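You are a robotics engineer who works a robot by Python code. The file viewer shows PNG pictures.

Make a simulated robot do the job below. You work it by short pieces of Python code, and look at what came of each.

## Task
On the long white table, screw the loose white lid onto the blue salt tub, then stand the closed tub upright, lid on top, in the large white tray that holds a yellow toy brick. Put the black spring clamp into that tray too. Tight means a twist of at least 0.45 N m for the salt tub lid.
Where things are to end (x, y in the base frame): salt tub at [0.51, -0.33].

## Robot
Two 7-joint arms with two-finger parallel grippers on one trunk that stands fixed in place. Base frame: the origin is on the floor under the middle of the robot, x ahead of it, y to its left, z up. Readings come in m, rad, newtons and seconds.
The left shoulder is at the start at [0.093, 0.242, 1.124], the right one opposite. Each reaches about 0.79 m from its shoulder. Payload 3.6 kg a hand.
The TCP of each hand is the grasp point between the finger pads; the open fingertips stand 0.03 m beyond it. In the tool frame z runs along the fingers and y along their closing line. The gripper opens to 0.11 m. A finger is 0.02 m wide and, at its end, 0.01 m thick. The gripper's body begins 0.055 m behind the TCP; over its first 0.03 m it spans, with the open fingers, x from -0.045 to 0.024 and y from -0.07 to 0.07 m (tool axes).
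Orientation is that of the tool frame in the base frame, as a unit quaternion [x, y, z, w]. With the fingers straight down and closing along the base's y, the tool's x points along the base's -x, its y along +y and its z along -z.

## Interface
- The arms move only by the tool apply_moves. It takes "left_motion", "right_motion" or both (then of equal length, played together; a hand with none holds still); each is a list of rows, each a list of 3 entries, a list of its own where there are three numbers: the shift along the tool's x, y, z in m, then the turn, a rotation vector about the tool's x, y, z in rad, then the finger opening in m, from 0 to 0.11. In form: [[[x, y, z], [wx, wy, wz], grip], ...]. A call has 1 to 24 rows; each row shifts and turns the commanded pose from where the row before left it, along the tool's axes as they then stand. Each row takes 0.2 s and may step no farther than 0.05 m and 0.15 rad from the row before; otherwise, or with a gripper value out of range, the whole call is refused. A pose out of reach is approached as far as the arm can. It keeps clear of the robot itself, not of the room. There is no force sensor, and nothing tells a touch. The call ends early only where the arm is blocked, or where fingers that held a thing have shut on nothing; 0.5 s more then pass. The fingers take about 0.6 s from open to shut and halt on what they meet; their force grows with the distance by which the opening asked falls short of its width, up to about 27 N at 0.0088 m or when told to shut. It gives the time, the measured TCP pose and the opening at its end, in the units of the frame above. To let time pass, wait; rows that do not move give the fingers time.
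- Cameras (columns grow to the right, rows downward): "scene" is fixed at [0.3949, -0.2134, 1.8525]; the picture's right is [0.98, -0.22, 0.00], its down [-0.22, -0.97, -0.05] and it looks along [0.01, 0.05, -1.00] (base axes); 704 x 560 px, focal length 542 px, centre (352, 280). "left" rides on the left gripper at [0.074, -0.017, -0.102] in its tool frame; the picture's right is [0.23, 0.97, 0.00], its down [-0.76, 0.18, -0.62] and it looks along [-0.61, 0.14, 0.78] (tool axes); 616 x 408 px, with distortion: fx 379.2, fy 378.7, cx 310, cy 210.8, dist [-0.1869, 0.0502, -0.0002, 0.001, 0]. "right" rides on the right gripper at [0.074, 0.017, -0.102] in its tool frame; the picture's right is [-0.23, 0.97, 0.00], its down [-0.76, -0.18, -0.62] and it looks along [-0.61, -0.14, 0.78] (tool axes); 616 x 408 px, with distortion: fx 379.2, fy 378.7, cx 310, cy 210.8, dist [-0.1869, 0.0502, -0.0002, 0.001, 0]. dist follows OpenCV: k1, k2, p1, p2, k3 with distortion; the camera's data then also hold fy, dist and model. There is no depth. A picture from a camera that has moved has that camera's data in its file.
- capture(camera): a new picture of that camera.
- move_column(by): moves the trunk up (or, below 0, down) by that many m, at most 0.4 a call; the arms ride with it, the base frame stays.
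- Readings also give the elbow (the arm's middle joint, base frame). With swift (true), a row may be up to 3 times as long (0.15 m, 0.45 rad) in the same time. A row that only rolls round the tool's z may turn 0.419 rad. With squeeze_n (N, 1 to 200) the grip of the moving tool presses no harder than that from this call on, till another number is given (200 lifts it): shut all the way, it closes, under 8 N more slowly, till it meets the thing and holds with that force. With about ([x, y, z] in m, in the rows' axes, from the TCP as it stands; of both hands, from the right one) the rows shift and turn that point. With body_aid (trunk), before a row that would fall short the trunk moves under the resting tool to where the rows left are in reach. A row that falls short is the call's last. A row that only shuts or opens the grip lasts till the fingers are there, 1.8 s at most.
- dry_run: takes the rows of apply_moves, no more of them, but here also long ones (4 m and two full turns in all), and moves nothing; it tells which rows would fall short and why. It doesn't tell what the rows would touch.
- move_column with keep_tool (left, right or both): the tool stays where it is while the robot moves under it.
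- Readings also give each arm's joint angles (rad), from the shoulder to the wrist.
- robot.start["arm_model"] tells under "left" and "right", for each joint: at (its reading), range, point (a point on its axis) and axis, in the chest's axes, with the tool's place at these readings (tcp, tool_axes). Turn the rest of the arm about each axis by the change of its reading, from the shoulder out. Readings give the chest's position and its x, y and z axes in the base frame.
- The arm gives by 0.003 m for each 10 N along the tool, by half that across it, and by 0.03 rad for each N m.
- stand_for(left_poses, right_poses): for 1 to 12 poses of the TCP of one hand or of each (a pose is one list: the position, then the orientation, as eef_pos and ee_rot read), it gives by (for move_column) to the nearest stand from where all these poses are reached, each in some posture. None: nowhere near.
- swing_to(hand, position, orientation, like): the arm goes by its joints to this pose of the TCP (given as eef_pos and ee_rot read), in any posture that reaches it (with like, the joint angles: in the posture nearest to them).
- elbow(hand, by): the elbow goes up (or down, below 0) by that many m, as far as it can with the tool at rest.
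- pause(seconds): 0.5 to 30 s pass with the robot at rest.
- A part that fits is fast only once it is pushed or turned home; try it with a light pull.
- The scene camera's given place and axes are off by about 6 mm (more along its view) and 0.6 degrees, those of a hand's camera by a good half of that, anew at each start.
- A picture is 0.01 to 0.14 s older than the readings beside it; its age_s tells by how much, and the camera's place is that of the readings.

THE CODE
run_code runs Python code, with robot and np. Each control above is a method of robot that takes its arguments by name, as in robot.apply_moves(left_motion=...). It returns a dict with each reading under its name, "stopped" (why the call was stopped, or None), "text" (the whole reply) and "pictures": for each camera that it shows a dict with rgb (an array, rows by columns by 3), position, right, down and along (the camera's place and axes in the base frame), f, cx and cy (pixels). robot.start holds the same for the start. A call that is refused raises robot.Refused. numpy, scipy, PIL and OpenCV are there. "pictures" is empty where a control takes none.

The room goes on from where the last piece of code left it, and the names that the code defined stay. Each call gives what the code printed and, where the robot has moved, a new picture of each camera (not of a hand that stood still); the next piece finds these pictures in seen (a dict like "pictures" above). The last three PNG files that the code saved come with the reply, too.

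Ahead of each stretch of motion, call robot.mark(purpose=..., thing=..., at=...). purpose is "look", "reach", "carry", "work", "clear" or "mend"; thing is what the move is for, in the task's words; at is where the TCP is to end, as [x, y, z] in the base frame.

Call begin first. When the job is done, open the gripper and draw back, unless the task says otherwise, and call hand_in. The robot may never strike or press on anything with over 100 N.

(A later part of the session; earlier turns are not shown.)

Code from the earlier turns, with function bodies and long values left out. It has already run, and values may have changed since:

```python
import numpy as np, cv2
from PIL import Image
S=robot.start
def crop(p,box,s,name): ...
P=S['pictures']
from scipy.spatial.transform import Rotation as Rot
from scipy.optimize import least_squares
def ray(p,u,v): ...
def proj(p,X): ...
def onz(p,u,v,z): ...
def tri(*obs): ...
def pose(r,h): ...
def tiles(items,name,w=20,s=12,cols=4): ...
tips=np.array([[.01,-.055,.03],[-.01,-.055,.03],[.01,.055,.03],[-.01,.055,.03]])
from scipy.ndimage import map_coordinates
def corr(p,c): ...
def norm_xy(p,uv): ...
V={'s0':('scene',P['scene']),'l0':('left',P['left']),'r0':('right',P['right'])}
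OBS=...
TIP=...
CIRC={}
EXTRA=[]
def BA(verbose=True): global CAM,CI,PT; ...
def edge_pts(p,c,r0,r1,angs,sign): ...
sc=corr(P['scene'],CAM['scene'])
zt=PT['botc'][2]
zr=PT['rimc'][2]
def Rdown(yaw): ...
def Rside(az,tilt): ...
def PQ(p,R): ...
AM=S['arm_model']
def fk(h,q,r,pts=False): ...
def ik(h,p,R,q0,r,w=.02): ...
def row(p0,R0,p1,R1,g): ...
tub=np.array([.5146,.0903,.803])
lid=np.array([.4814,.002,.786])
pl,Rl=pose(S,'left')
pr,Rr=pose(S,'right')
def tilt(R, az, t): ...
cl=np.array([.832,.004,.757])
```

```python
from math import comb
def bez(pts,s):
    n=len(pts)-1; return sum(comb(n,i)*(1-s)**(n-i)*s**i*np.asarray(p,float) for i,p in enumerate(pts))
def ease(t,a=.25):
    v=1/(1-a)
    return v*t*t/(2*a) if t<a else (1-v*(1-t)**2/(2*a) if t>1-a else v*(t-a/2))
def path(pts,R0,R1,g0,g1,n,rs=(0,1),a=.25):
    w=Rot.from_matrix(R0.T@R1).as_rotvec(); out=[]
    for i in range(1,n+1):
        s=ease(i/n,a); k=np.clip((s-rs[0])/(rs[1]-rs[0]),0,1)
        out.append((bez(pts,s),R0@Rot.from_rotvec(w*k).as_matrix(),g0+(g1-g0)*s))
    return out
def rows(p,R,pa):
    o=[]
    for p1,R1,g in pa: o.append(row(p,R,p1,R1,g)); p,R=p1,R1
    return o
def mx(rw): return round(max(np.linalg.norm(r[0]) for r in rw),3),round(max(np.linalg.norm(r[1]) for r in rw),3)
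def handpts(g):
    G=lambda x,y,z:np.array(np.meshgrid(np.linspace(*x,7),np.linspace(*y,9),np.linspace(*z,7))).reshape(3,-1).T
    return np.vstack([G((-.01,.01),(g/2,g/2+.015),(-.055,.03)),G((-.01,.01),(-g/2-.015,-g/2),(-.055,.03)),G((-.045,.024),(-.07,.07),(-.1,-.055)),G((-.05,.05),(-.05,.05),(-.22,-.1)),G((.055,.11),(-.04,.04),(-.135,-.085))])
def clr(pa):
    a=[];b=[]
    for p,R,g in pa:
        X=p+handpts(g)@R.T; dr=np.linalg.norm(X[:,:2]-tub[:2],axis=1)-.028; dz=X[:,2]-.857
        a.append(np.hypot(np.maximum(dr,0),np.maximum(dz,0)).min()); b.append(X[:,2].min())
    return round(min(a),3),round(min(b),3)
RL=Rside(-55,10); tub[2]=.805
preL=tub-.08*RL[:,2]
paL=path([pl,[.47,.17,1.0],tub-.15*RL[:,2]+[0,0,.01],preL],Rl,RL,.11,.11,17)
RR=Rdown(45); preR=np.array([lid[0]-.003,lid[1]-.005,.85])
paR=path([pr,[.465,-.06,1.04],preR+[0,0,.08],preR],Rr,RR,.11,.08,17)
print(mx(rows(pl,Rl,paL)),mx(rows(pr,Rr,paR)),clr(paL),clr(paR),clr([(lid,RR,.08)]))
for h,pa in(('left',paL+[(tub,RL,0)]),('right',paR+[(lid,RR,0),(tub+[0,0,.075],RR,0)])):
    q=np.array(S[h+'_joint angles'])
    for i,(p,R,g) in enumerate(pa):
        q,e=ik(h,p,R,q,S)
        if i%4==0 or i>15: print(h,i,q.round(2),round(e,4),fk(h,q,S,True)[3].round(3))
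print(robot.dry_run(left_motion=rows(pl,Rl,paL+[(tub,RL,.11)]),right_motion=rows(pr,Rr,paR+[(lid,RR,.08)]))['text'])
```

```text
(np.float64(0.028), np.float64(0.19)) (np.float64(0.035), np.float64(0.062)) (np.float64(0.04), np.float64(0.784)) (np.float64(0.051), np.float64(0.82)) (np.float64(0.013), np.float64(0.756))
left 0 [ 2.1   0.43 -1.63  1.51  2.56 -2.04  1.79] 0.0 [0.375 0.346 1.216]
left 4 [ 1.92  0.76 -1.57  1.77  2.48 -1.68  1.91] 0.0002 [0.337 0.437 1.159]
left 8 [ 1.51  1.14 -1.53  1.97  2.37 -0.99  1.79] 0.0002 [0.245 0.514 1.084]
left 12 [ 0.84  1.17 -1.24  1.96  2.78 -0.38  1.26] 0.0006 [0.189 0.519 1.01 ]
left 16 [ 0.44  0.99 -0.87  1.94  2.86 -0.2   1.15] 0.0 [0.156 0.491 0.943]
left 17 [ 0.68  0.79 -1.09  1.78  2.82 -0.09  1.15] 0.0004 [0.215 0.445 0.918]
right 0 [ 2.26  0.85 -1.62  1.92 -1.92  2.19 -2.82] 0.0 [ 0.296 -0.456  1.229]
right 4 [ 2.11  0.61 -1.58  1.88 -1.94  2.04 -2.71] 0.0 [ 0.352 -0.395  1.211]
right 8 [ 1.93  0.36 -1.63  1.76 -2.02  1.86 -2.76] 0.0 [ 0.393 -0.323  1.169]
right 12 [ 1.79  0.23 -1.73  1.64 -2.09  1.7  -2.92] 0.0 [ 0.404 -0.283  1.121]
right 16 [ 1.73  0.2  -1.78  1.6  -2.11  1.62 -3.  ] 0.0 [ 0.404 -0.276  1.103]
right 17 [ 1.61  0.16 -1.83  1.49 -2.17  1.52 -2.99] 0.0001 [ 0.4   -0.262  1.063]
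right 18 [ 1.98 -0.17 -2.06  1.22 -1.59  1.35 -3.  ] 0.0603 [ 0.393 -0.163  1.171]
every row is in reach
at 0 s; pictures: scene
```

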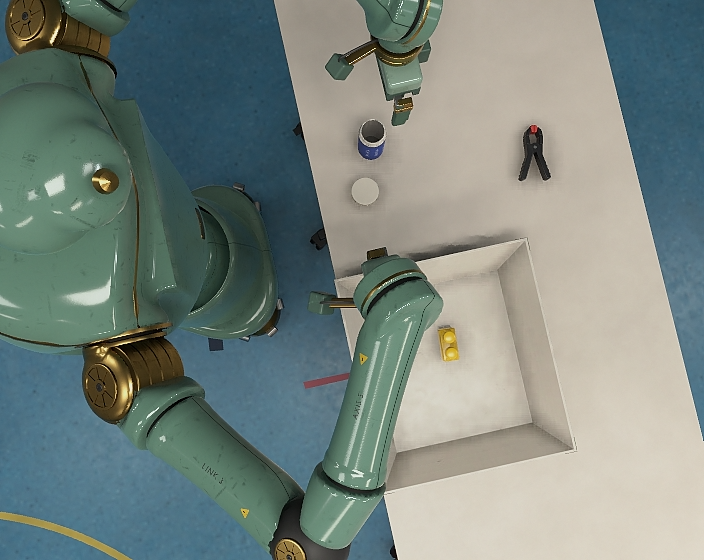

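```python
for az in(-70,-80):
    RL=Rside(az,11); preL=tub-.075*RL[:,2]
    paL=path([pl,[.49,.17,1.0],tub-.135*RL[:,2]+[0,0,.01],preL],Rl,RL,.11,.11,22,a=.18)
    RR=Rdown(41)
    paR=path([pr,[.465,-.06,1.04],preR+[0,0,.08],preR],Rr,RR,.11,.08,22)
    print(mx(rows(pl,Rl,paL)),mx(rows(pr,Rr,paR)),clr(paL),clr(paR),clr([(lid,RR,.08)]))
    q=np.array(S['left_joint angles'])
    for i,(p,R,g) in enumerate(paL+[(tub,RL,0)]):
        q,e=ik('left',p,R,q,S)
        if i%5==0 or i>20: print(i,q.round(2),round(e,4),fk('left',q,S,True)[3].round(3))
    print(robot.dry_run(left_motion=rows(pl,Rl,paL+[(tub,RL,.11)]),right_motion=rows(pr,Rr,paR+[(lid,RR,.08)]))['text'])
top=np.array([.5146,.0903,.878])
print(robot.dry_run(right_motion=rows(pr,Rr,[(preR,RR,.08),(lid,RR,.08),(lid+[0,0,.12],RR,.08),(top+[0,0,.03],Rdown(35),.08),(top,Rdown(35),.08)])+[[[0,0,0],[0,0,.4],.08]]*15)['text'])
```

```text
(np.float64(0.019), np.float64(0.123)) (np.float64(0.027), np.float64(0.043)) (np.float64(0.034), np.float64(0.786)) (np.float64(0.048), np.float64(0.82)) (np.float64(0.011), np.float64(0.756))
0 [ 2.1   0.43 -1.63  1.5   2.56 -2.05  1.78] 0.0 [0.375 0.345 1.216]
5 [ 1.93  0.7  -1.58  1.66  2.55 -1.77  1.86] 0.0001 [0.348 0.421 1.163]
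10 [ 1.6   0.98 -1.53  1.75  2.53 -1.32  1.77] 0.0001 [0.288 0.486 1.09 ]
15 [ 1.21  1.08 -1.44  1.72  2.76 -0.88  1.5 ] 0.0001 [0.242 0.503 1.033]
20 [ 0.74  0.98 -1.07  1.72  2.86 -0.62  1.43] 0.0001 [0.204 0.488 0.963]
21 [ 0.73  0.98 -1.06  1.72  2.86 -0.61  1.43] 0.0 [0.203 0.487 0.961]
22 [ 0.84  0.79 -1.17  1.62  2.75 -0.49  1.45] 0.0002 [0.244 0.444 0.936]
every row is in reach
(np.float64(0.019), np.float64(0.117)) (np.float64(0.027), np.float64(0.043)) (np.float64(0.034), np.float64(0.786)) (np.float64(0.048), np.float64(0.82)) (np.float64(0.011), np.float64(0.756))
0 [ 2.1   0.43 -1.63  1.5   2.56 -2.05  1.78] 0.0 [0.375 0.345 1.216]
5 [ 1.94  0.68 -1.59  1.62  2.58 -1.82  1.84] 0.0001 [0.352 0.415 1.165]
10 [ 1.63  0.91 -1.55  1.64  2.62 -1.46  1.74] 0.0001 [0.305 0.472 1.093]
15 [ 1.28  0.98 -1.47  1.55  2.85 -1.14  1.54] 0.0001 [0.269 0.486 1.032]
20 [ 0.83  0.9  -1.07  1.53  2.86 -0.95  1.58] 0.0 [0.229 0.472 0.958]
21 [ 0.82  0.9  -1.06  1.53  2.86 -0.94  1.58] 0.0 [0.228 0.471 0.956]
22 [ 0.87  0.73 -1.13  1.49  2.74 -0.8   1.59] 0.0002 [0.257 0.431 0.934]
every row is in reach
right hand would fall short: row 4, 5, 6, 7, 8, 9, 10, 11, 12, 13, 14, 15, 16, 17, 18, 19, 20 (row 4: the arm would meet the other arm; short by 0.087 m and 0.105 rad; the last pose is in reach with the trunk moved by 0.05 m; with body_aid the robot looks for a place from which the rows are in reach)
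at 0 s; pictures: scene
```

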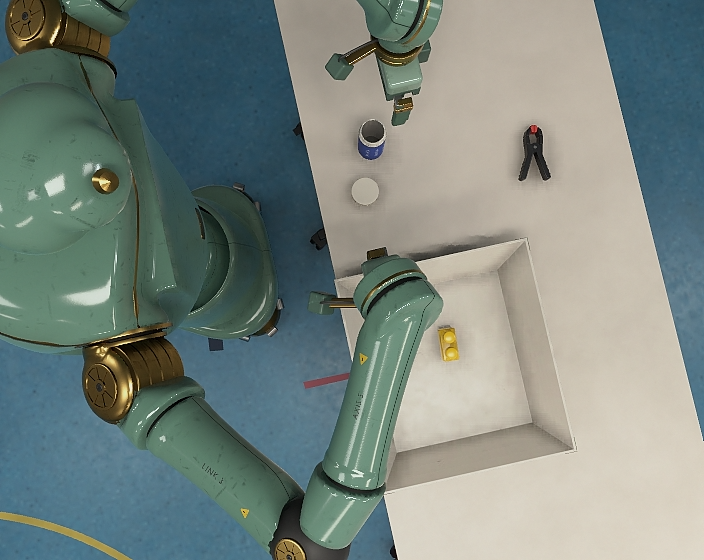

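```python
for az,t,z in[(-70,11,.805),(-70,7,.805),(-70,5,.808)]:
    RL=Rside(az,t); tub[2]=z; preL=tub-.075*RL[:,2]
    a=rows(pl,Rl,[(preL,RL,.11),(tub,RL,.11),(tub,RL,.054)]); a+=[[[0,0,0],[0,0,0],.054]]*17
    b=rows(pr,Rr,[(preR,RR,.08),(lid,RR,.08),(lid+[0,0,.12],RR,.055),(top+[0,0,.03],Rdown(35),.055),(top-[0,0,.003],Rdown(35),.055)])+[[[0,0,0],[0,0,.4],.055]]*15
    print(az,t,z,robot.dry_run(left_motion=a,right_motion=b)['text'])
```

```text
-70 11 0.805 every row is in reach
-70 7 0.805 every row is in reach
-70 5 0.808 every row is in reach
at 0 s; pictures: scene
```

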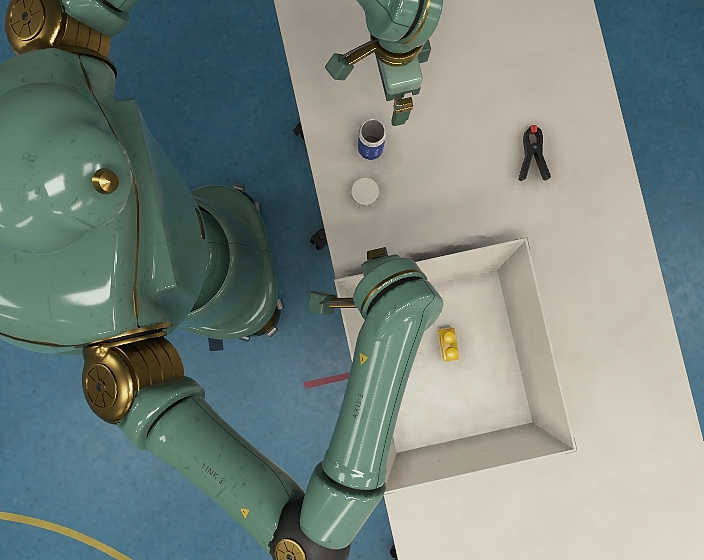

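```python
RL=Rside(-70,9); tub[2]=.806; preL=tub-.075*RL[:,2]
paL=path([pl,[.49,.17,1.0],tub-.135*RL[:,2]+[0,0,.01],preL],Rl,RL,.11,.11,20,a=.18)
paR=path([pr,[.465,-.07,1.02],preR+[0,0,.07],preR],Rr,RR,.11,.08,20)
print(mx(rows(pl,Rl,paL)),clr(paL),clr(paR))
CMD={'left':(pl,Rl),'right':(pr,Rr)}
def go(left=None,right=None,**k):
    global last
    a={}
    for h,pa in(('left',left),('right',right)):
        if pa: a[h+'_motion']=rows(*CMD[h],pa)
    last=robot.apply_moves(**a,**k)
    print('t',last['time_s'],'stopped',last['stopped'])
    for h,pa in(('left',left),('right',right)):
        if pa: CMD[h]=pa[-1][:2] if not last['stopped'] else pose(last,h)
        p,R=pose(last,h)
        print(h,p,'err mm',((p-CMD[h][0])*1e3).round(1),'rot',Rot.from_matrix(R@CMD[h][1].T).as_rotvec().round(4),'gap',last[h+'_finger_gap'],last[h+'_joint angles'])
    return last
robot.mark(purpose='reach',thing='white lid and blue salt tub',at=[float(v) for v in lid])
r1=go(paL,paR); print(r1['text'])
```

```text
(np.float64(0.021), np.float64(0.137)) (np.float64(0.034), np.float64(0.782)) (np.float64(0.048), np.float64(0.82))
t 5.0 stopped None
left [0.4889 0.1602 0.8174] err mm [-0.4  0.3 -0.3] rot [-0.0027  0.0005 -0.0022] gap 0.1101 [0.599, 0.923, -0.895, 1.689, 2.786, -0.691, 1.491]
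right [ 0.4781 -0.0041  0.8481] err mm [-0.3 -1.1 -1.9] rot [ 0.0005  0.0044 -0.0025] gap 0.0801 [1.716, 0.204, -1.765, 1.6, -2.126, 1.634, -2.936]
time_s: 5.0
left_eef_pos: [0.4889, 0.1602, 0.8174]
left_ee_rot: [0.622, -0.436, 0.532, 0.374]
left_finger_gap: 0.1101
left_joint angles: [0.599, 0.923, -0.895, 1.689, 2.786, -0.691, 1.491]
left_elbow: [0.1898, 0.4766, 0.9434]
right_eef_pos: [0.4781, -0.0041, 0.8481]
right_ee_rot: [-0.349, 0.937, 0.001, -0.002]
right_finger_gap: 0.0801
right_joint angles: [1.716, 0.204, -1.765, 1.6, -2.126, 1.634, -2.936]
right_elbow: [0.4041, -0.276, 1.0999]
left joints allow a turn about the tool's z of: [5.411, -1.571]
right joints allow a turn about the tool's z of: [6.283, -0.175]
trunk travel left (down, up): [-0.241, 0.522]
chest position: [0.0738, 0.0011, 1.1293]
chest axes: [[0.9787, 0.0, -0.2051], [0.0, 1.0, -0.0002], [0.2051, 0.0002, 0.9787]]
at 5 s; pictures: scene, right, left
```

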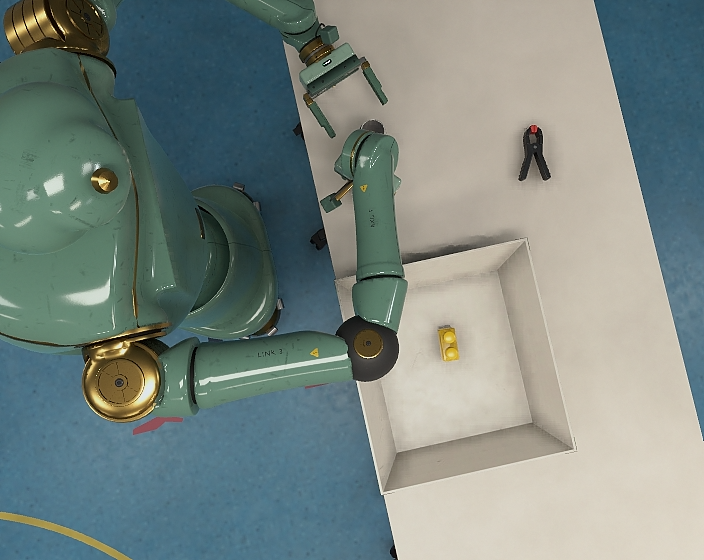

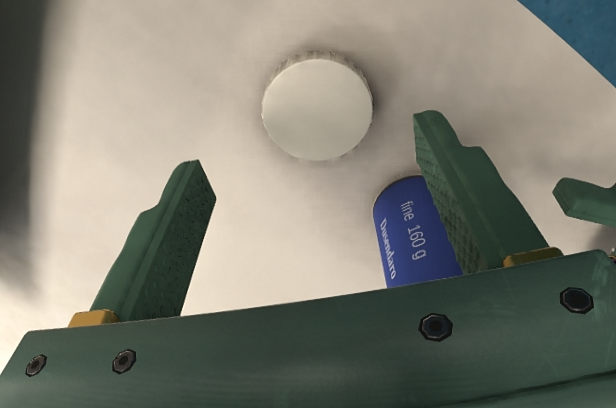

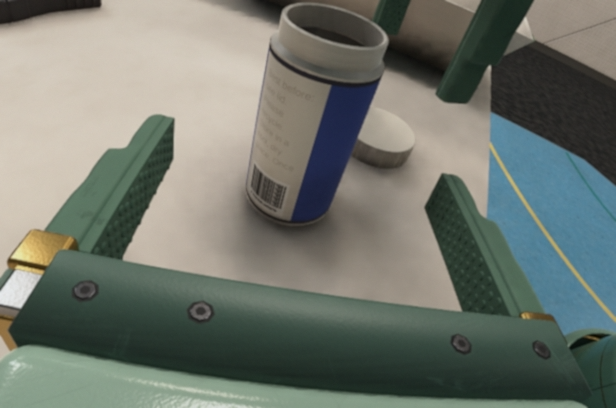

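```python
V['l1']=('left',seen['left']); V['r1']=('right',seen['right']); V['s1']=('scene',seen['scene'])
def cv_(v): return corr(V[v][1],CAM[V[v][0]])
def circ(q,angs=range(0,360,6)):
    a=np.radians(list(angs)); return np.c_[q[0]+q[3]*np.cos(a),q[1]+q[3]*np.sin(a),np.full(len(a),q[2])]
def over(p,box,s,name,X=[],uv=[],gain=1):
    im=Image.fromarray(np.clip(np.asarray(p['rgb'])*float(gain),0,255).astype(np.uint8)).crop(box)
    a=np.array(im.resize((im.width*s,im.height*s),Image.BICUBIC))
    for L,col in(([proj(p,x) for x in X],(255,0,0)),(uv,(0,255,0))):
        for U in L:
            for u,v in U: cv2.circle(a,(int((u-box[0]+.5)*s),int((v-box[1]+.5)*s)),1,col,-1)
    Image.fromarray(a).save(name)
b=CI['rim_in'].copy(); b[2:]=.753,.027
over(cv_('l1'),(230,0,430,240),5,'a.png',[circ(CI['rim_in']),circ(CI['lid']),circ(b)])
over(cv_('r1'),(245,35,445,235),5,'b.png',[circ(CI['lid']),circ(b)])
for v,h in(('l1','left'),('r1','right')):
    p,R=pose(r1,h); print(R.T@(V[v][1]['position']-p),R.T@V[v][1]['along'])
    p,R=pose(S,h); print(R.T@(P[h]['position']-p),R.T@P[h]['along'])
```

```text
[ 0.07444114 -0.01633667 -0.10233831] [-0.60536132  0.13952121  0.78364584]
[ 0.0739 -0.0172 -0.1021] [-0.6067  0.1407  0.7824]
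[ 0.07296674  0.01967706 -0.10331408] [-0.60756598 -0.14071624  0.78159408]
[ 0.07320305  0.0177     -0.1014538 ] [-0.60786379 -0.1419      0.78128584]
at 5 s; pictures: a.png, b.png
```

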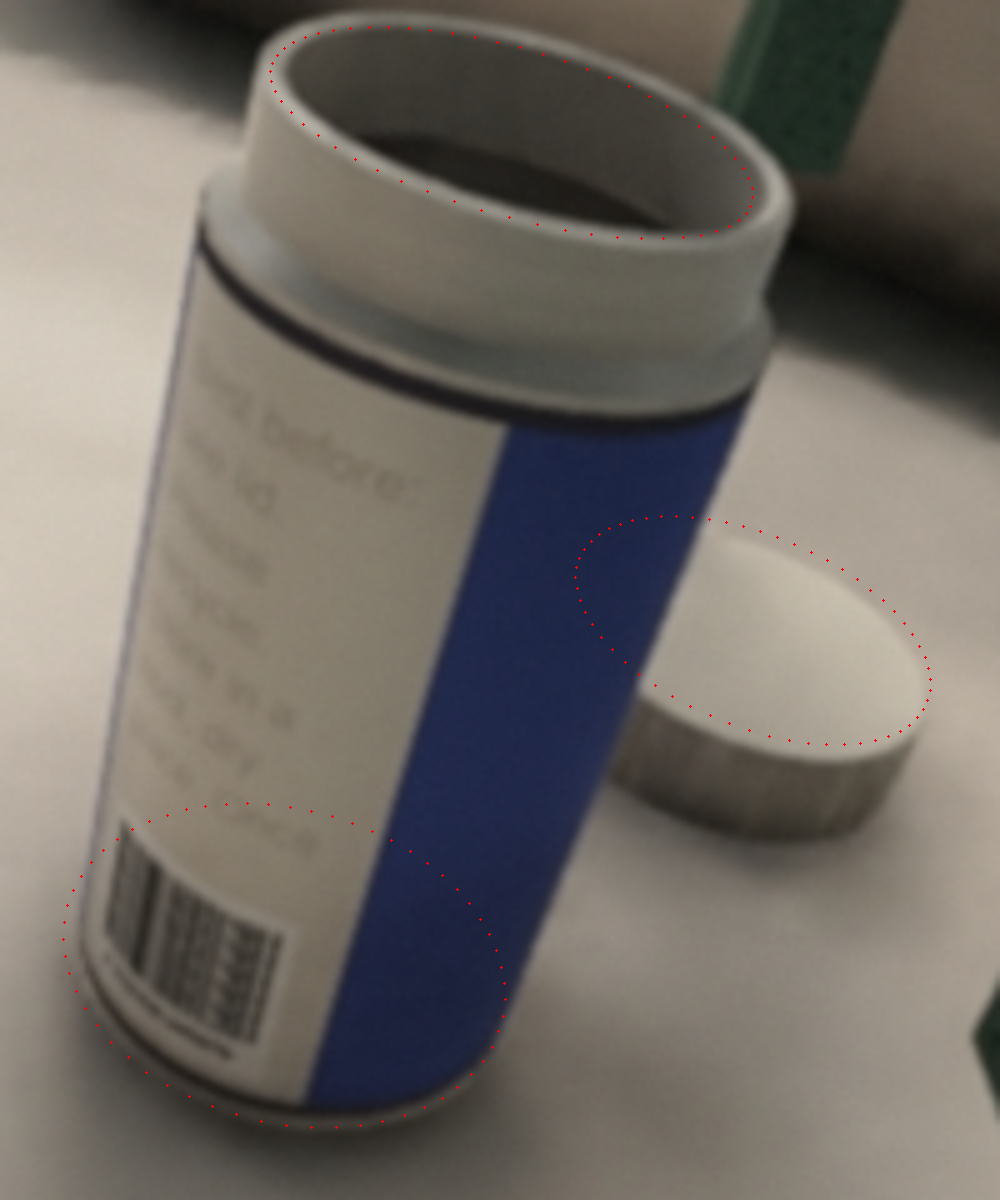

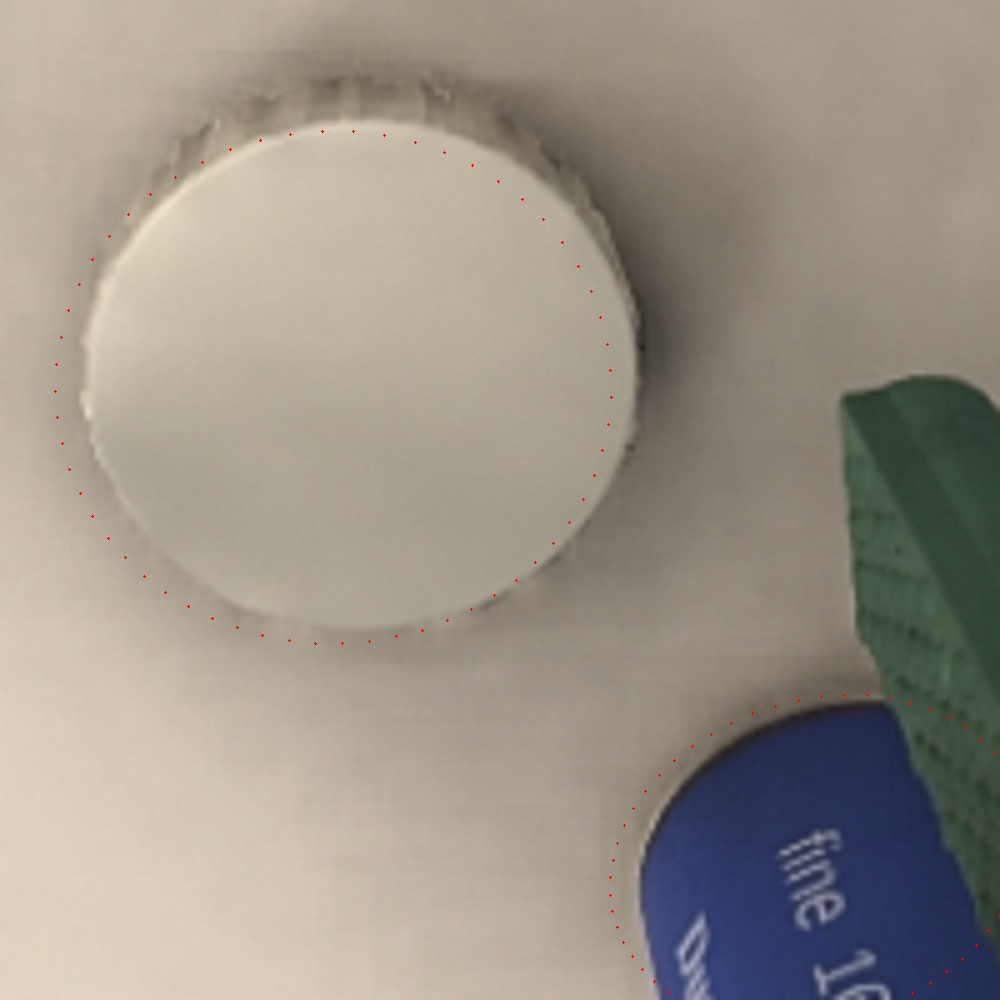

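```python
for h in('left','right'):
    c=robot.capture(camera=h); print(c.keys()); pc=c['pictures'][h]
    print(pc['position'],seen[h]['position'], r1['pictures'].get(h,{}).get('position'))
    if h+'_eef_pos' in c: print(c[h+'_eef_pos'],c[h+'_ee_rot'],c['time_s'])
print(c['text'])
```

```text
dict_keys(['stopped', 'text', 'taken', 'pictures'])
[0.4739 0.2501 0.9067] [0.4739 0.2501 0.9067] None
dict_keys(['stopped', 'text', 'taken', 'pictures'])
[ 0.4105 -0.037   0.9517] [ 0.4105 -0.037   0.9517] None
taken
at 5 s; pictures: none, as the robot has not moved
```

```python
def px(L,box,s): return np.array(L,float)/s+[box[0]-.5,box[1]-.5]
bl=(230,0); br=(245,35)
CIRC['rim_in'][1].append(('l1',px([(286,72),(310,40),(380,25),(460,30),(540,47),(620,76),(700,122),(750,168),(762,200),(740,226),(680,236),(600,230),(520,213),(440,186),(360,148),(305,105)],bl,5)))
CIRC['lid'][1].append(('l1',px([(650,692),(700,725),(760,750),(830,761),(890,751),(922,718),(920,660),(870,598),(800,553),(720,527)],bl,5)))
CIRC['lid'][1].append(('r1',px([(88,360),(104,280),(160,205),(250,142),(370,119),(470,140),(560,202),(620,290),(636,370),(618,460),(555,555),(470,608),(370,628),(260,609),(160,545),(105,460)],br,5)))
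CIRC['lidb']=([.48,.002,.753,.0275],[('l1',px([(615,782),(670,815),(730,835),(790,841),(850,833),(885,810)],bl,5)),('r1',px([(250,95),(350,75),(450,86),(530,135)],br,5))])
CIRC['tubb']=([.514,.09,.753,.026],[('l1',px([(82,960),(115,1035),(190,1095),(260,1122),(330,1130),(410,1116),(470,1078)],bl,5))])
CIRC['band']=([.514,.09,.837,.026],[('l1',px([(201,238),(240,290),(320,347),(420,392),(520,418),(620,427),(700,420),(748,397)],bl,5))])
CIRC['neckb']=([.514,.09,.842,.0235],[('l1',px([(243,205),(290,255),(370,300),(470,336),(580,358),(680,358),(750,330)],bl,5))])
EXTRA+= [lambda D:(D['lidb']-D['lid'])[[0,1,3]]/.0002, lambda D:np.concatenate([(D[n]-D['rim_in'])[:2]/.0002 for n in('tubb','band','neckb')])]
BA()
```

```text
left [-0.1  0.2 -0.1  0.5  0.3 -0.4 -0.2  0.1]
right [ 0.2 -0.4  0.3 -0.6  0.2  0.6 -0.1 -0.2]
rimc [ 0.7511 -0.1673  0.8374] [ 0.2 -0.1  0.1  0.2 -0.  -0.3]
botc [ 0.7033 -0.2135  0.7591] [-0.1 -0.1 -0.1  0.1]
botn [ 0.42   -0.5224  0.7592] [ 0.   0.1  0.1 -0. ]
st1 [ 0.571  -0.3193  0.797 ] [-0.   0.1  0.1  0. ]
st2 [ 0.5676 -0.3508  0.7977] [-0.  0.  0.  0.]
pin [0.8324 0.0103 0.7786] [-0.  0.  0.  0.]
red [0.8398 0.0475 0.7773] [ 0. -0. -0. -0.]
crotch [0.8302 0.0014 0.7764] [-0.1 -0.1  0.1 -0.4 -0.1  0.6]
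rim_in [0.5133 0.0908 0.8572 0.0213] [('s0', 0.31), ('l0', 0.22), ('l1', 0.69)]
lid [0.479  0.0036 0.7676 0.028 ] [('s0', 0.35), ('r0', 0.24), ('l1', 1.02), ('r1', 0.5)]
lidb [0.479  0.0036 0.7515 0.0282] [('l1', 0.46), ('r1', 0.35)]
tubb [0.5132 0.0908 0.751  0.0262] [('l1', 0.08)]
band [0.513  0.0908 0.8426 0.0266] [('l1', 0.41)]
neckb [0.5133 0.0908 0.8474 0.0244] [('l1', 0.27)]
{'scene': array([ 0.0054,  0.0036, -0.0025, -0.0061,  0.0022,  0.0106]), 'left': array([-0.0004, -0.003 , -0.0075, -0.0023,  0.0063, -0.0004]), 'right': array([ 0.0012, -0.0017,  0.0039,  0.0026, -0.0043, -0.0033])} [-0.0003  0.0003  0.0012 -0.0021]
sd [0.0015 0.0009 0.0021] [0.0002 0.0004 0.0004 0.0001 0.0003 0.0003 0.0003 0.0001 0.0003 0.0003
 0.0003 0.0002 0.0003 0.0004 0.0009 0.0004 0.0002 0.0005 0.0005 0.0003
 0.0002 0.0005 0.0005 0.0003]
at 5 s; pictures: none, as the robot has not moved
```

```python
p=V['r1'][1]; l=V['l1'][1]
tiles([(p,198,160),(p,216,198),(p,413,114),(p,416,161),(l,174,118),(l,173,158),(l,443,174),(l,424,207),(l,437,97),(l,466,102),(p,552,194),(p,566,215)],'a.png')
pp,R=pose(r1,'right'); t8=tips.copy(); t8[:,1]*=.04/.055
over(cv_('l1'),(360,0,540,120),6,'b.png',[pp+t8@R.T],gain=1.6)
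```

```text
at 5 s; pictures: a.png, b.png
```

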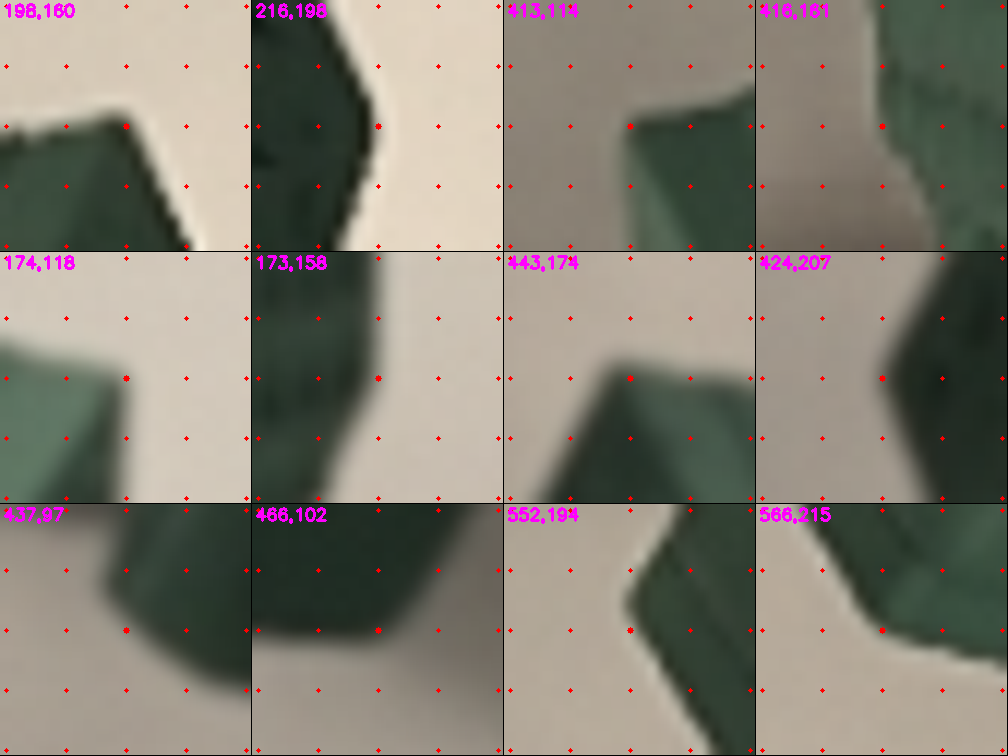

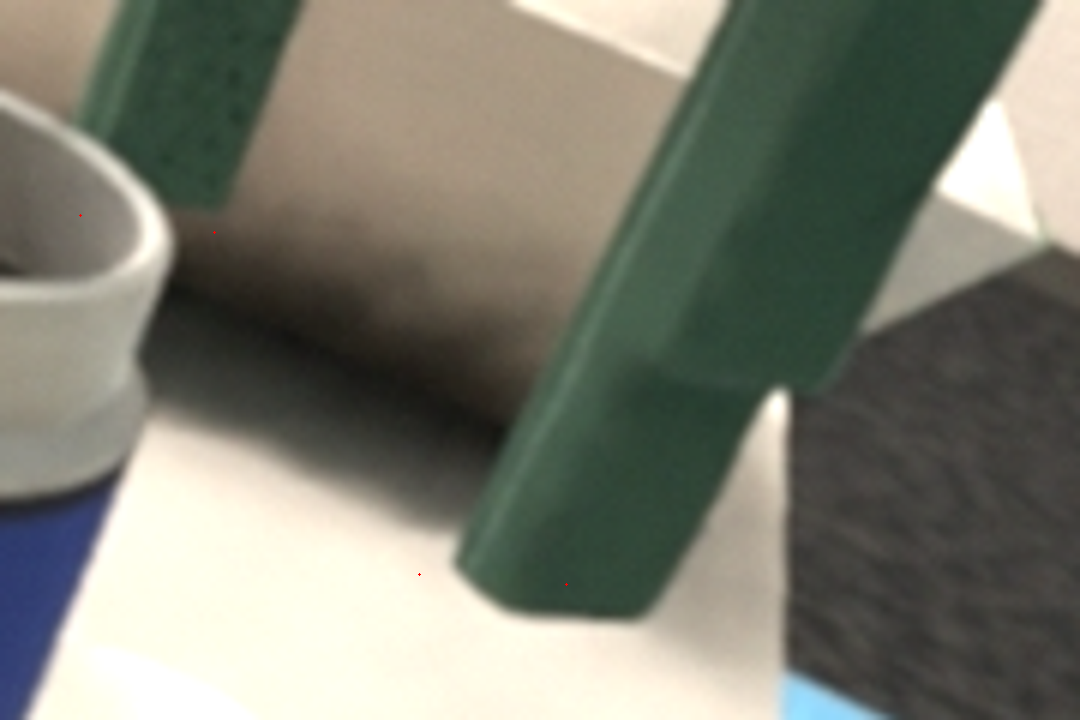

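```python
al=np.array([-.6067,.1407,.7824]); al/=np.linalg.norm(al); rt=np.cross(al,[0,0,1.]); rt/=np.linalg.norm(rt)
MOUNT={'left':(np.array([.0739,-.0172,-.1021]),np.c_[rt,np.cross(al,rt),al])}
al=al*[1,-1,1]; rt=np.cross(al,[0,0,1.]); rt/=np.linalg.norm(rt)
MOUNT['right']=(np.array([.0739,.0172,-.1021]),np.c_[rt,np.cross(al,rt),al])
def toolof(h,p):
    R=Rot.from_matrix(np.c_[p['right'],p['down'],p['along']]@MOUNT[h][1].T).as_matrix(); return p['position']-R@MOUNT[h][0],R
def camat(h,t,R,c=None):
    q=dict(P[h]); q['position']=t+R@MOUNT[h][0]; q['right'],q['down'],q['along']=(R@MOUNT[h][1]).T
    return corr(q,CAM[h] if c is None else c)
for v in('l0','r0','l1','r1'):
    t,R=toolof(*V[v]); print(v,t.round(4),Rot.from_matrix(R).as_quat().round(4))
print(CMD['left'][0],CMD['right'][0])
FT=[('l0','l0',.1101,i,TIP['left'][i]) for i in range(4)]+[('r0','r0',.1101,i,TIP['right'][i]) for i in range(4)]+[('r1','r1',.0801,i,u) for i,u in enumerate([(198,158.8),(216,198),(412.5,113.4),(415.5,160.5)])]+[('l1','r1',.0801,3,(435,93.7)),('l1','r1',.0801,0,(396.5,34.3))]
def BA():
    global CAM,PT,CI,TP,W_
    names=list(OBS); cn=list(CIRC); hv=[v for v in V if v[0]!='s']; T0={v:toolof(*V[v]) for v in hv}
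    o1=22+6*len(hv); o2=o1+3*len(names)
    x0=np.r_[np.zeros(o1),np.concatenate([tri(*[(V[v][1],a,b) for v,a,b in OBS[n]])[0] for n in names]),np.concatenate([CIRC[n][0] for n in cn])]
    ci={'scene':0,'left':1,'right':2}
    NX={(n,i):norm_xy(V[v][1],uv) for n in cn for i,(v,uv) in enumerate(CIRC[n][1])}
    def f(x,lab=None):
        global TP,W_
        C=x[:18].reshape(3,6); g=x[18:22]; N=x[22:o1].reshape(-1,6); X=x[o1:o2].reshape(-1,3); Q=x[o2:].reshape(-1,4)
        TP={v:(T0[v][0]+n[:3],Rot.from_rotvec(n[3:]).as_matrix()@T0[v][1]) for v,n in zip(hv,N)}
        W=W_={v:corr(p,C[0]) if c=='scene' else camat(c,*TP[v],C[ci[c]]) for v,(c,p) in V.items()}
        r=[C[0]/[.005,.005,.012,.008,.008,.008],C[1]/[.003,.003,.007,.005,.005,.005],C[2]/[.003,.003,.007,.005,.005,.005],g/[.001,.0003,.0005,.001],(N/[.0006,.0006,.0006,.003,.003,.003]).ravel()]
        es=[]
        for v,tv,gap,i,uv in FT:
            tp=np.array([[(.01+g[0])*a+g[1],(gap/2+g[2])*b,.03+g[3]] for b in(-1,1) for a in(1,-1)])[i]
            e=proj(W[v],TP[tv][0]+TP[tv][1]@tp)[0]-uv; r.append(e/.6); es+=list(e)
        if lab: print(np.round(es,1)); print(dict(zip(hv,(N*1e3).round(1))))
        for n,Xn in zip(names,X):
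            e=np.concatenate([proj(W[v],Xn)[0]-[a,b] for v,a,b in OBS[n]]); r.append(e/.6)
            if lab: print(n,Xn.round(4),e.round(1))
        for n,q in zip(cn,Q):
            es=[]
            for i,(v,uv) in enumerate(CIRC[n][1]):
                w=W[v]; xy=NX[n,i]; d=xy[:,:1]*w['right']+xy[:,1:]*w['down']+w['along']
                t=(q[2]-w['position'][2])/d[:,2]; Y=w['position']+d*t[:,None]
                e=(np.linalg.norm(Y[:,:2]-q[:2],axis=1)-q[3])*w['f']/t
                r.append(e/.6*min(1,np.sqrt(6/len(e)))); es.append((v,round(float(np.sqrt(np.mean(e**2))),2)))
            if lab: print(n,q.round(4),es)
        D=dict(zip(names,X)); D.update(zip(cn,Q))
        for ex in EXTRA: r.append(np.atleast_1d(ex(D)))
        return np.concatenate(r)
    s=least_squares(f,x0,x_scale=.005); x=s.x; sd=np.sqrt(np.diag(np.linalg.inv(s.jac.T@s.jac)))
    CAM={c:x[6*i:6*i+6] for c,i in ci.items()}; PT=dict(zip(names,x[o1:o2].reshape(-1,3))); CI=dict(zip(cn,x[o2:].reshape(-1,4)))
    f(x,1); print({c:v.round(4) for c,v in CAM.items()},x[18:22].round(4)); print('sd',sd[o2:o2+8].round(4))
np.set_printoptions(suppress=True,linewidth=150)
BA()
```

```text
l0 [0.5335 0.1023 1.0644] [ 5.e-04  1.e+00  4.e-04 -1.e-04]
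r0 [ 0.4465 -0.2217  1.105 ] [ 1.1e-03  1.0e+00  0.0e+00 -1.0e-04]
l1 [0.4882 0.1599 0.8181] [ 0.6221 -0.4351  0.5329  0.3739]
r1 [ 0.4773 -0.0015  0.8494] [-3.494e-01  9.370e-01  9.000e-04 -1.400e-03]
[0.4892643  0.15990926 0.81773258] [ 0.4784 -0.003   0.85  ]
[-0.1 -0.2 -0.   0.3  0.3 -0.4 -0.3  0.3 -0.  -0.4  0.1 -0.3 -0.2  0.5 -0.4 -0.1 -0.   0.   0.2  0.2 -0.1  0.6  0.7 -0.8 -0.4 -0.1  0.4 -0.2]
{'l0': array([-0.3,  0.2, -0.3,  1.6,  1.8,  0.1]), 'r0': array([-0.3,  0.1, -0.1, -0.1,  1.6,  1.2]), 'l1': array([ 0.1,  0.1, -0.2,  2.2,  1.7,  0. ]), 'r1': array([ 0.4, -0.3,  0.5, -0.1, -1.5,  1. ])}
rimc [ 0.7502 -0.166   0.8363] [ 0.2  0.   0.1 -0.  -0.1 -0.1]
botc [ 0.7027 -0.2118  0.7584] [-0.1 -0.1 -0.1  0.1]
botn [ 0.4207 -0.5189  0.7584] [ 0.1  0.   0.  -0.1]
st1 [ 0.5706 -0.317   0.7967] [-0.1  0.2  0.1  0. ]
st2 [ 0.5673 -0.3483  0.7974] [-0.   0.1  0.   0. ]
pin [0.8314 0.0109 0.7773] [-0.1  0.1  0.1  0.1]
red [0.8388 0.048  0.7758] [-0.   0.1  0.1  0.1]
crotch [0.8288 0.0021 0.7758] [-0.2 -0.1  0.1 -0.1 -0.2  0.3]
rim_in [0.5134 0.0912 0.8566 0.021 ] [('s0', 0.28), ('l0', 0.38), ('l1', 0.68)]
lid [0.4797 0.0044 0.7674 0.0278] [('s0', 0.3), ('r0', 0.2), ('l1', 0.88), ('r1', 0.53)]
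lidb [0.4797 0.0044 0.7514 0.0279] [('l1', 0.48), ('r1', 0.35)]
tubb [0.5133 0.0912 0.7515 0.0259] [('l1', 0.11)]
band [0.5132 0.0911 0.8422 0.0263] [('l1', 0.4)]
neckb [0.5134 0.0912 0.847  0.0241] [('l1', 0.27)]
{'scene': array([ 0.0047,  0.0023,  0.0037, -0.0057,  0.0031,  0.0111]), 'left': array([-0.0001, -0.0036, -0.0055, -0.0024,  0.0047, -0.0011]), 'right': array([ 0.0014, -0.0021,  0.0067,  0.003 , -0.0018, -0.0004])} [-0.0003  0.      0.0008 -0.0009]
sd [0.0005 0.0007 0.0006 0.0001 0.0005 0.0006 0.0007 0.0001]
at 5 s; pictures: none, as the robot has not moved
```

```python
tub=np.array([.5133,.0912,.806]); lid=np.array([.4797,.0042,.785])
pL=path([CMD['left'][0],tub],RL,RL,.11,.076,8)
pL=[(p,R,max(.076,.11-.009*(i+1))) for i,(p,R,g) in enumerate(pL)]
pR=path([CMD['right'][0],lid+[0,0,.035],lid],RR,RR,.08,.074,8)
print(robot.dry_run(left_motion=rows(*CMD['left'],pL),right_motion=rows(*CMD['right'],pR))['text'])
robot.mark(purpose='reach',thing='white lid and blue salt tub',at=[float(v) for v in lid])
r2=go(pL+[(tub,RL,.058),(tub,RL,0)],pR+[(lid,RR,.061),(lid,RR,0)])
```

```text
every row is in reach
t 8.2 stopped None
left [0.5119 0.0915 0.8053] err mm [-1.4  0.3 -0.7] rot [ 0.0002  0.0019 -0.001 ] gap 0.0511 [0.648, 0.71, -0.901, 1.613, 2.492, -0.618, 1.669]
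right [0.4799 0.0041 0.7881] err mm [ 0.2 -0.1  3.1] rot [-0.0044  0.0005 -0.0025] gap 0.0559 [1.597, 0.152, -1.815, 1.492, -2.187, 1.539, -2.922]
at 8 s; pictures: scene, right, left
```

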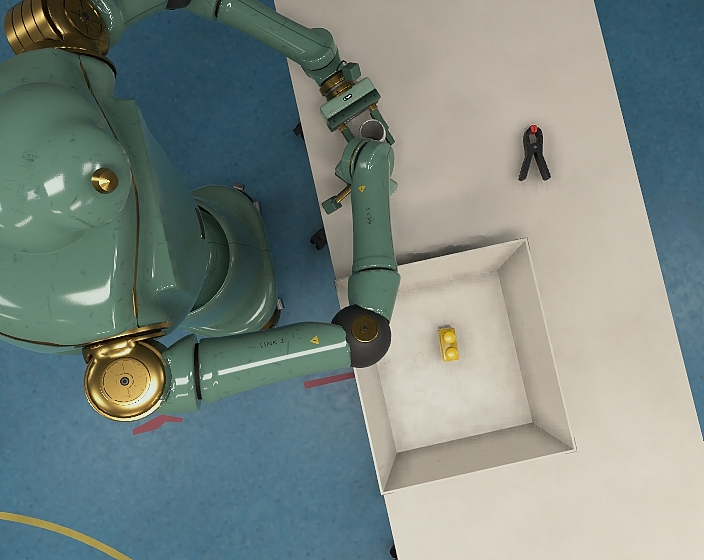

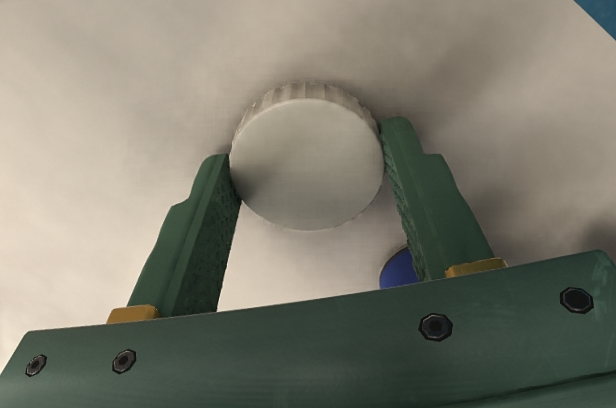

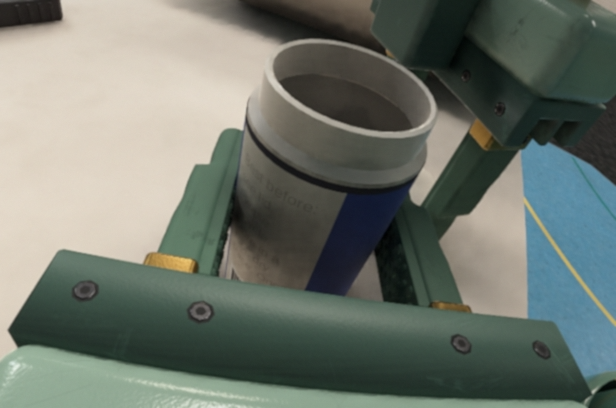

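```python
def cam(h,p=None): return corr(seen[h] if p is None else p,CAM[h])
def fitc(w,uv,q0,r=None,z=None):
    xy=norm_xy(w,uv); d=xy[:,:1]*w['right']+xy[:,1:]*w['down']+w['along']
    def f(q):
        t=(q[2]-w['position'][2])/d[:,2]; Y=w['position']+d*t[:,None]
        return np.r_[(np.linalg.norm(Y[:,:2]-q[:2],axis=1)-q[3])*w['f']/t,0 if r is None else (q[3]-r)*1e6,0 if z is None else (q[2]-z)*1e6]
    q0=np.array(q0,float)
    if r: q0[3]=r
    if z: q0[2]=z
    s=least_squares(f,q0,x_scale=.001,loss='soft_l1',f_scale=.5); return s.x,np.median(abs(s.fun))
def snap(w,q,sign,angs=range(0,360,6),rng=6):
    g=np.asarray(w['rgb']).astype(float).mean(2); U=proj(w,circ(q,angs)); q2=np.array(q); q2[3]+=.0005; out=[]
    T=proj(w,circ(q,[a+.5 for a in angs]))-U; O=proj(w,circ(q2,angs))-U
    for u,t,o in zip(U,T,O):
        n=np.array([t[1],-t[0]]); n/=np.linalg.norm(n); n*=np.sign(n@o); s=np.arange(-rng,rng,.1); L=u+s[:,None]*n
        if L.min()<0: continue
        d=np.gradient(map_coordinates(g,[L[:,1],L[:,0]],order=3)); d=abs(d) if sign==0 else d*sign; out.append(L[np.argmax(d)])
    return np.array(out)
wr,wl=cam('right'),cam('left'); tR=toolof('right',seen['right']); tL=toolof('left',seen['left']); print(tR[0],tL[0])
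u=snap(wr,CI['lid'],0); q,e=fitc(wr,u,CI['lid'],r=.0278); print(q,e,'in tool',tR[1].T@(q[:3]-tR[0]))
over(wr,(200,60,420,250),5,'a.png',[circ(q)],[u])
qo=CI['rim_in'].copy()
u=snap(wl,qo,1); q2,e=fitc(wl,u,qo,r=.021); print(q2,e,'in tool',tL[1].T@(q2[:3]-tL[0]))
over(wl,(235,25,455,215),5,'b.png',[circ(qo)],[u])
V['l2']=('left',seen['left']); V['r2']=('right',seen['right']); uL2=u
```

```text
[0.47969098 0.00474313 0.78566131] [0.51133361 0.09066055 0.80752618]
[0.47971255 0.00442485 0.76613968 0.0278    ] 0.4072158054833208 in tool [ 0.00019041 -0.0001795   0.01952248]
[0.51205144 0.09148505 0.85820964 0.021     ] 1.8155157476714323 in tool [ 0.04996375 -0.00082415 -0.00854124]
at 8 s; pictures: a.png, b.png
```

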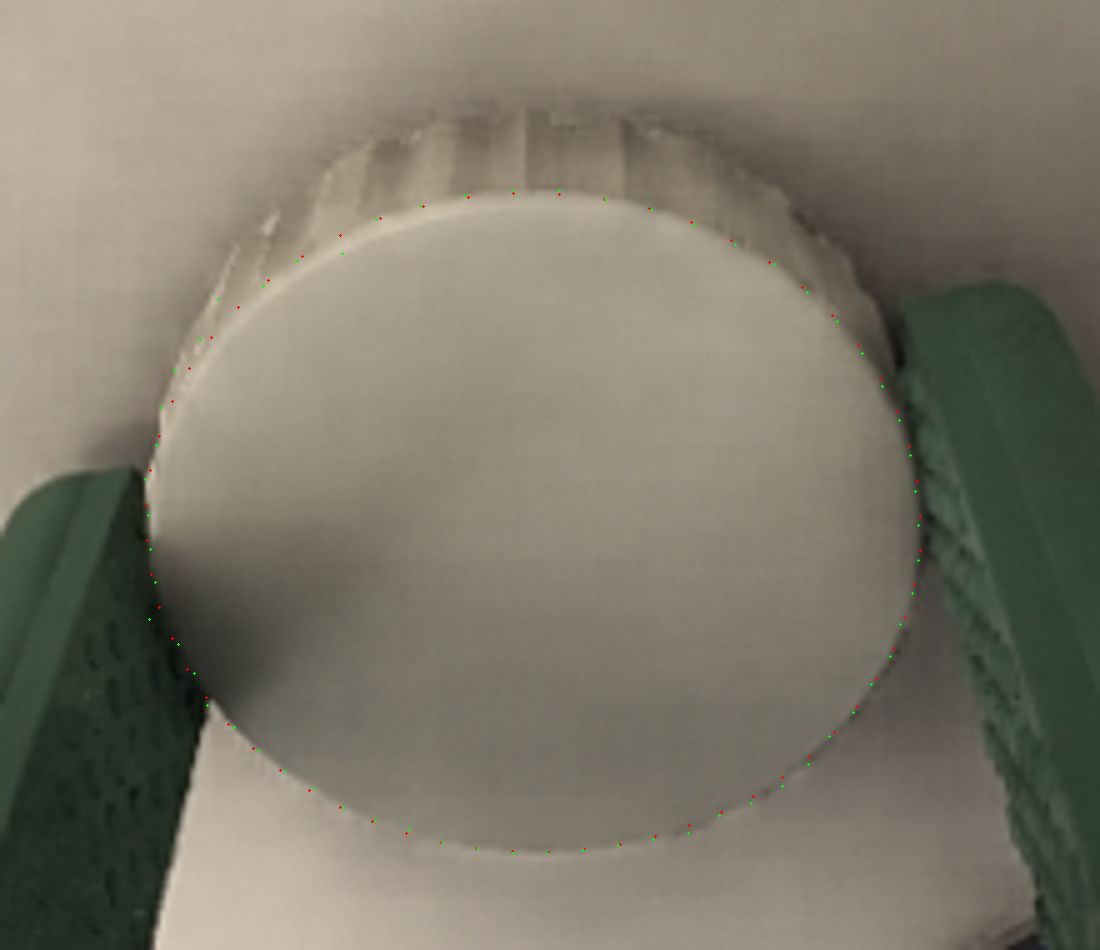

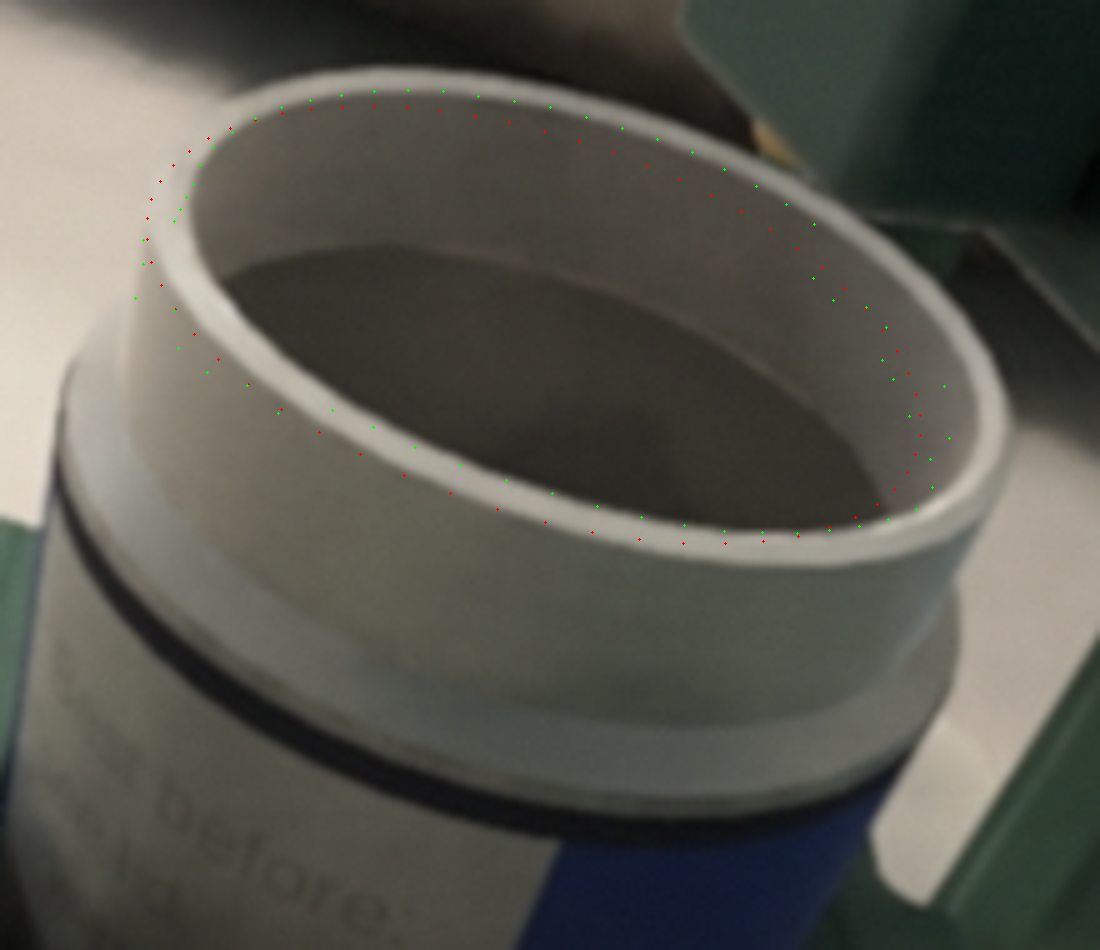

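```python
for k in range(3):
    u=snap(wl,q2,1,rng=7); q2,e=fitc(wl,u,q2,r=.021)
tub_inL=tL[1].T@(q2[:3]-tL[0]); print(q2,e,tub_inL,'by cmd',CMD['left'][0]+RL@tub_inL); uL2=u
tcpL=(2*CMD['left'][0]+tL[0]+pose(r2,'left')[0])/4
rim=tcpL+RL@tub_inL; print(rim)
R2=Rdown(34); hov=np.array([rim[0],rim[1],.8566+.035+.005])
pR=path([lid,lid+[0,0,.1],lid+[0,0,.155],hov+[0,0,.04],hov],RR,R2,0,0,14)
print(mx(rows(*CMD['right'],pR)),[(round(np.linalg.norm(p[:2]-rim[:2]),3),round(p[2]-.035-.8566,3)) for p,R,g in pR])
d=robot.dry_run(right_motion=rows(*CMD['right'],pR))['text']; print(d)
if d.startswith('every'):
    robot.mark(purpose='carry',thing='white lid',at=[float(v) for v in hov])
    r3=go(None,pR)
    cl_=robot.capture(camera='left')['pictures']['left']; Image.fromarray(cl_['rgb']).save('a.png')
```

```text
[0.51102955 0.09157349 0.85862287 0.021     ] 0.33914694311067317 [ 0.05030125  0.00010775 -0.00903166] by cmd [0.51283907 0.09215134 0.85709482]
[0.51199748 0.09209148 0.85730137]
(np.float64(0.028), np.float64(0.012)) [(np.float64(0.094), np.float64(-0.101)), (np.float64(0.094), np.float64(-0.086)), (np.float64(0.093), np.float64(-0.062)), (np.float64(0.091), np.float64(-0.034)), (np.float64(0.085), np.float64(-0.01)), (np.float64(0.076), np.float64(0.008)), (np.float64(0.064), np.float64(0.021)), (np.float64(0.05), np.float64(0.029)), (np.float64(0.034), np.float64(0.031)), (np.float64(0.019), np.float64(0.028)), (np.float64(0.007), np.float64(0.021)), (np.float64(0.002), np.float64(0.013)), (np.float64(0.0), np.float64(0.007)), (np.float64(0.0), np.float64(0.005))]
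every row is in reach
t 11.5 stopped None
left [0.5115 0.0913 0.8053] err mm [-1.8  0.1 -0.7] rot [-0.0011  0.0028 -0.002 ] gap 0.0511 [0.644, 0.709, -0.899, 1.611, 2.494, -0.621, 1.665]
right [0.5108 0.0917 0.897 ] err mm [-1.2 -0.4  0.4] rot [-0.0019 -0.0006 -0.0049] gap 0.0559 [1.785, -0.129, -1.719, 1.147, -2.033, 1.73, -2.99]
at 11 s; pictures: scene, right, a.png
```

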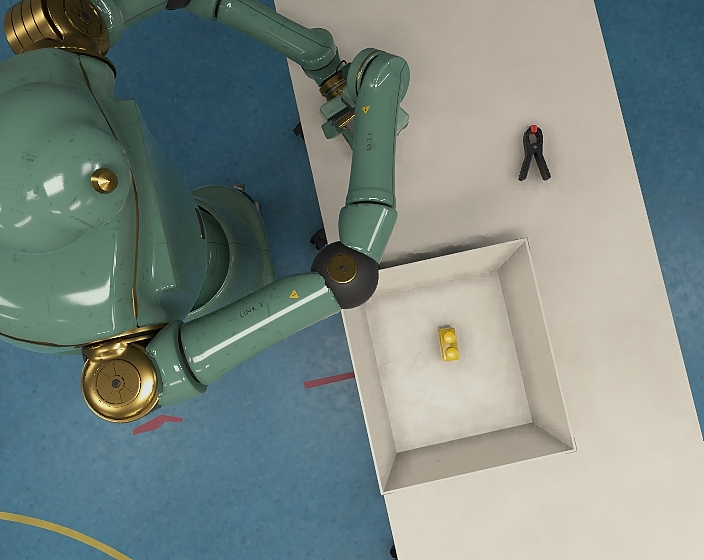

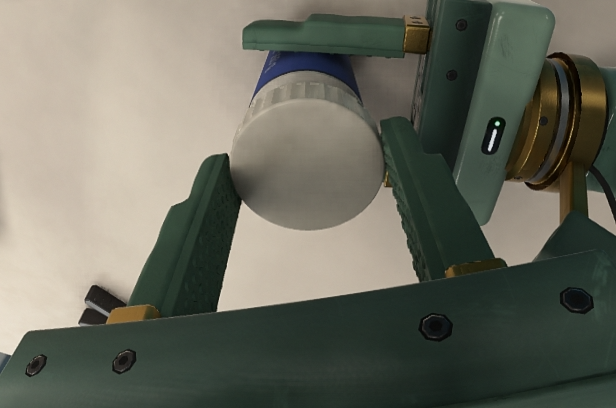

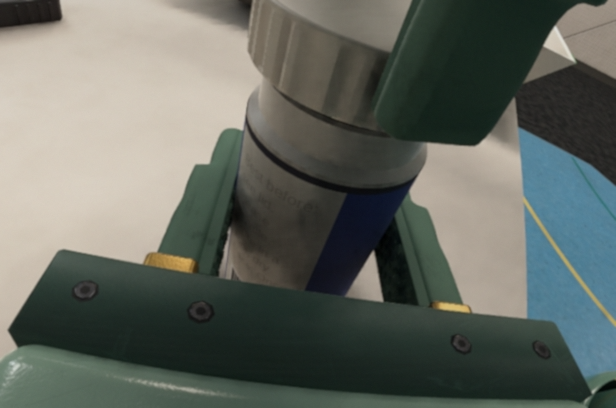

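```python
wl3=dict(wl); wl3['rgb']=cl_['rgb']  # left hand has not moved
over(wl3,(230,0,450,200),5,'a.png',[circ([q2[0],q2[1],q2[2]+.005,.0279]),circ([q2[0],q2[1],q2[2]+.021,.0278]),circ([q2[0],q2[1],q2[2]-.0144,.0263])],gain=1.6)
wr3=camat('right',hov,R2); wr3['rgb']=seen['right']['rgb']
over(wr3,(220,30,400,160),6,'b.png',[circ([hov[0],hov[1],.8422,.0263]),circ([hov[0],hov[1],.818,.0263]),circ([hov[0],hov[1],hov[2]-.0195,.0278])],gain=1.3)
```

```text
at 11 s; pictures: a.png, b.png
```

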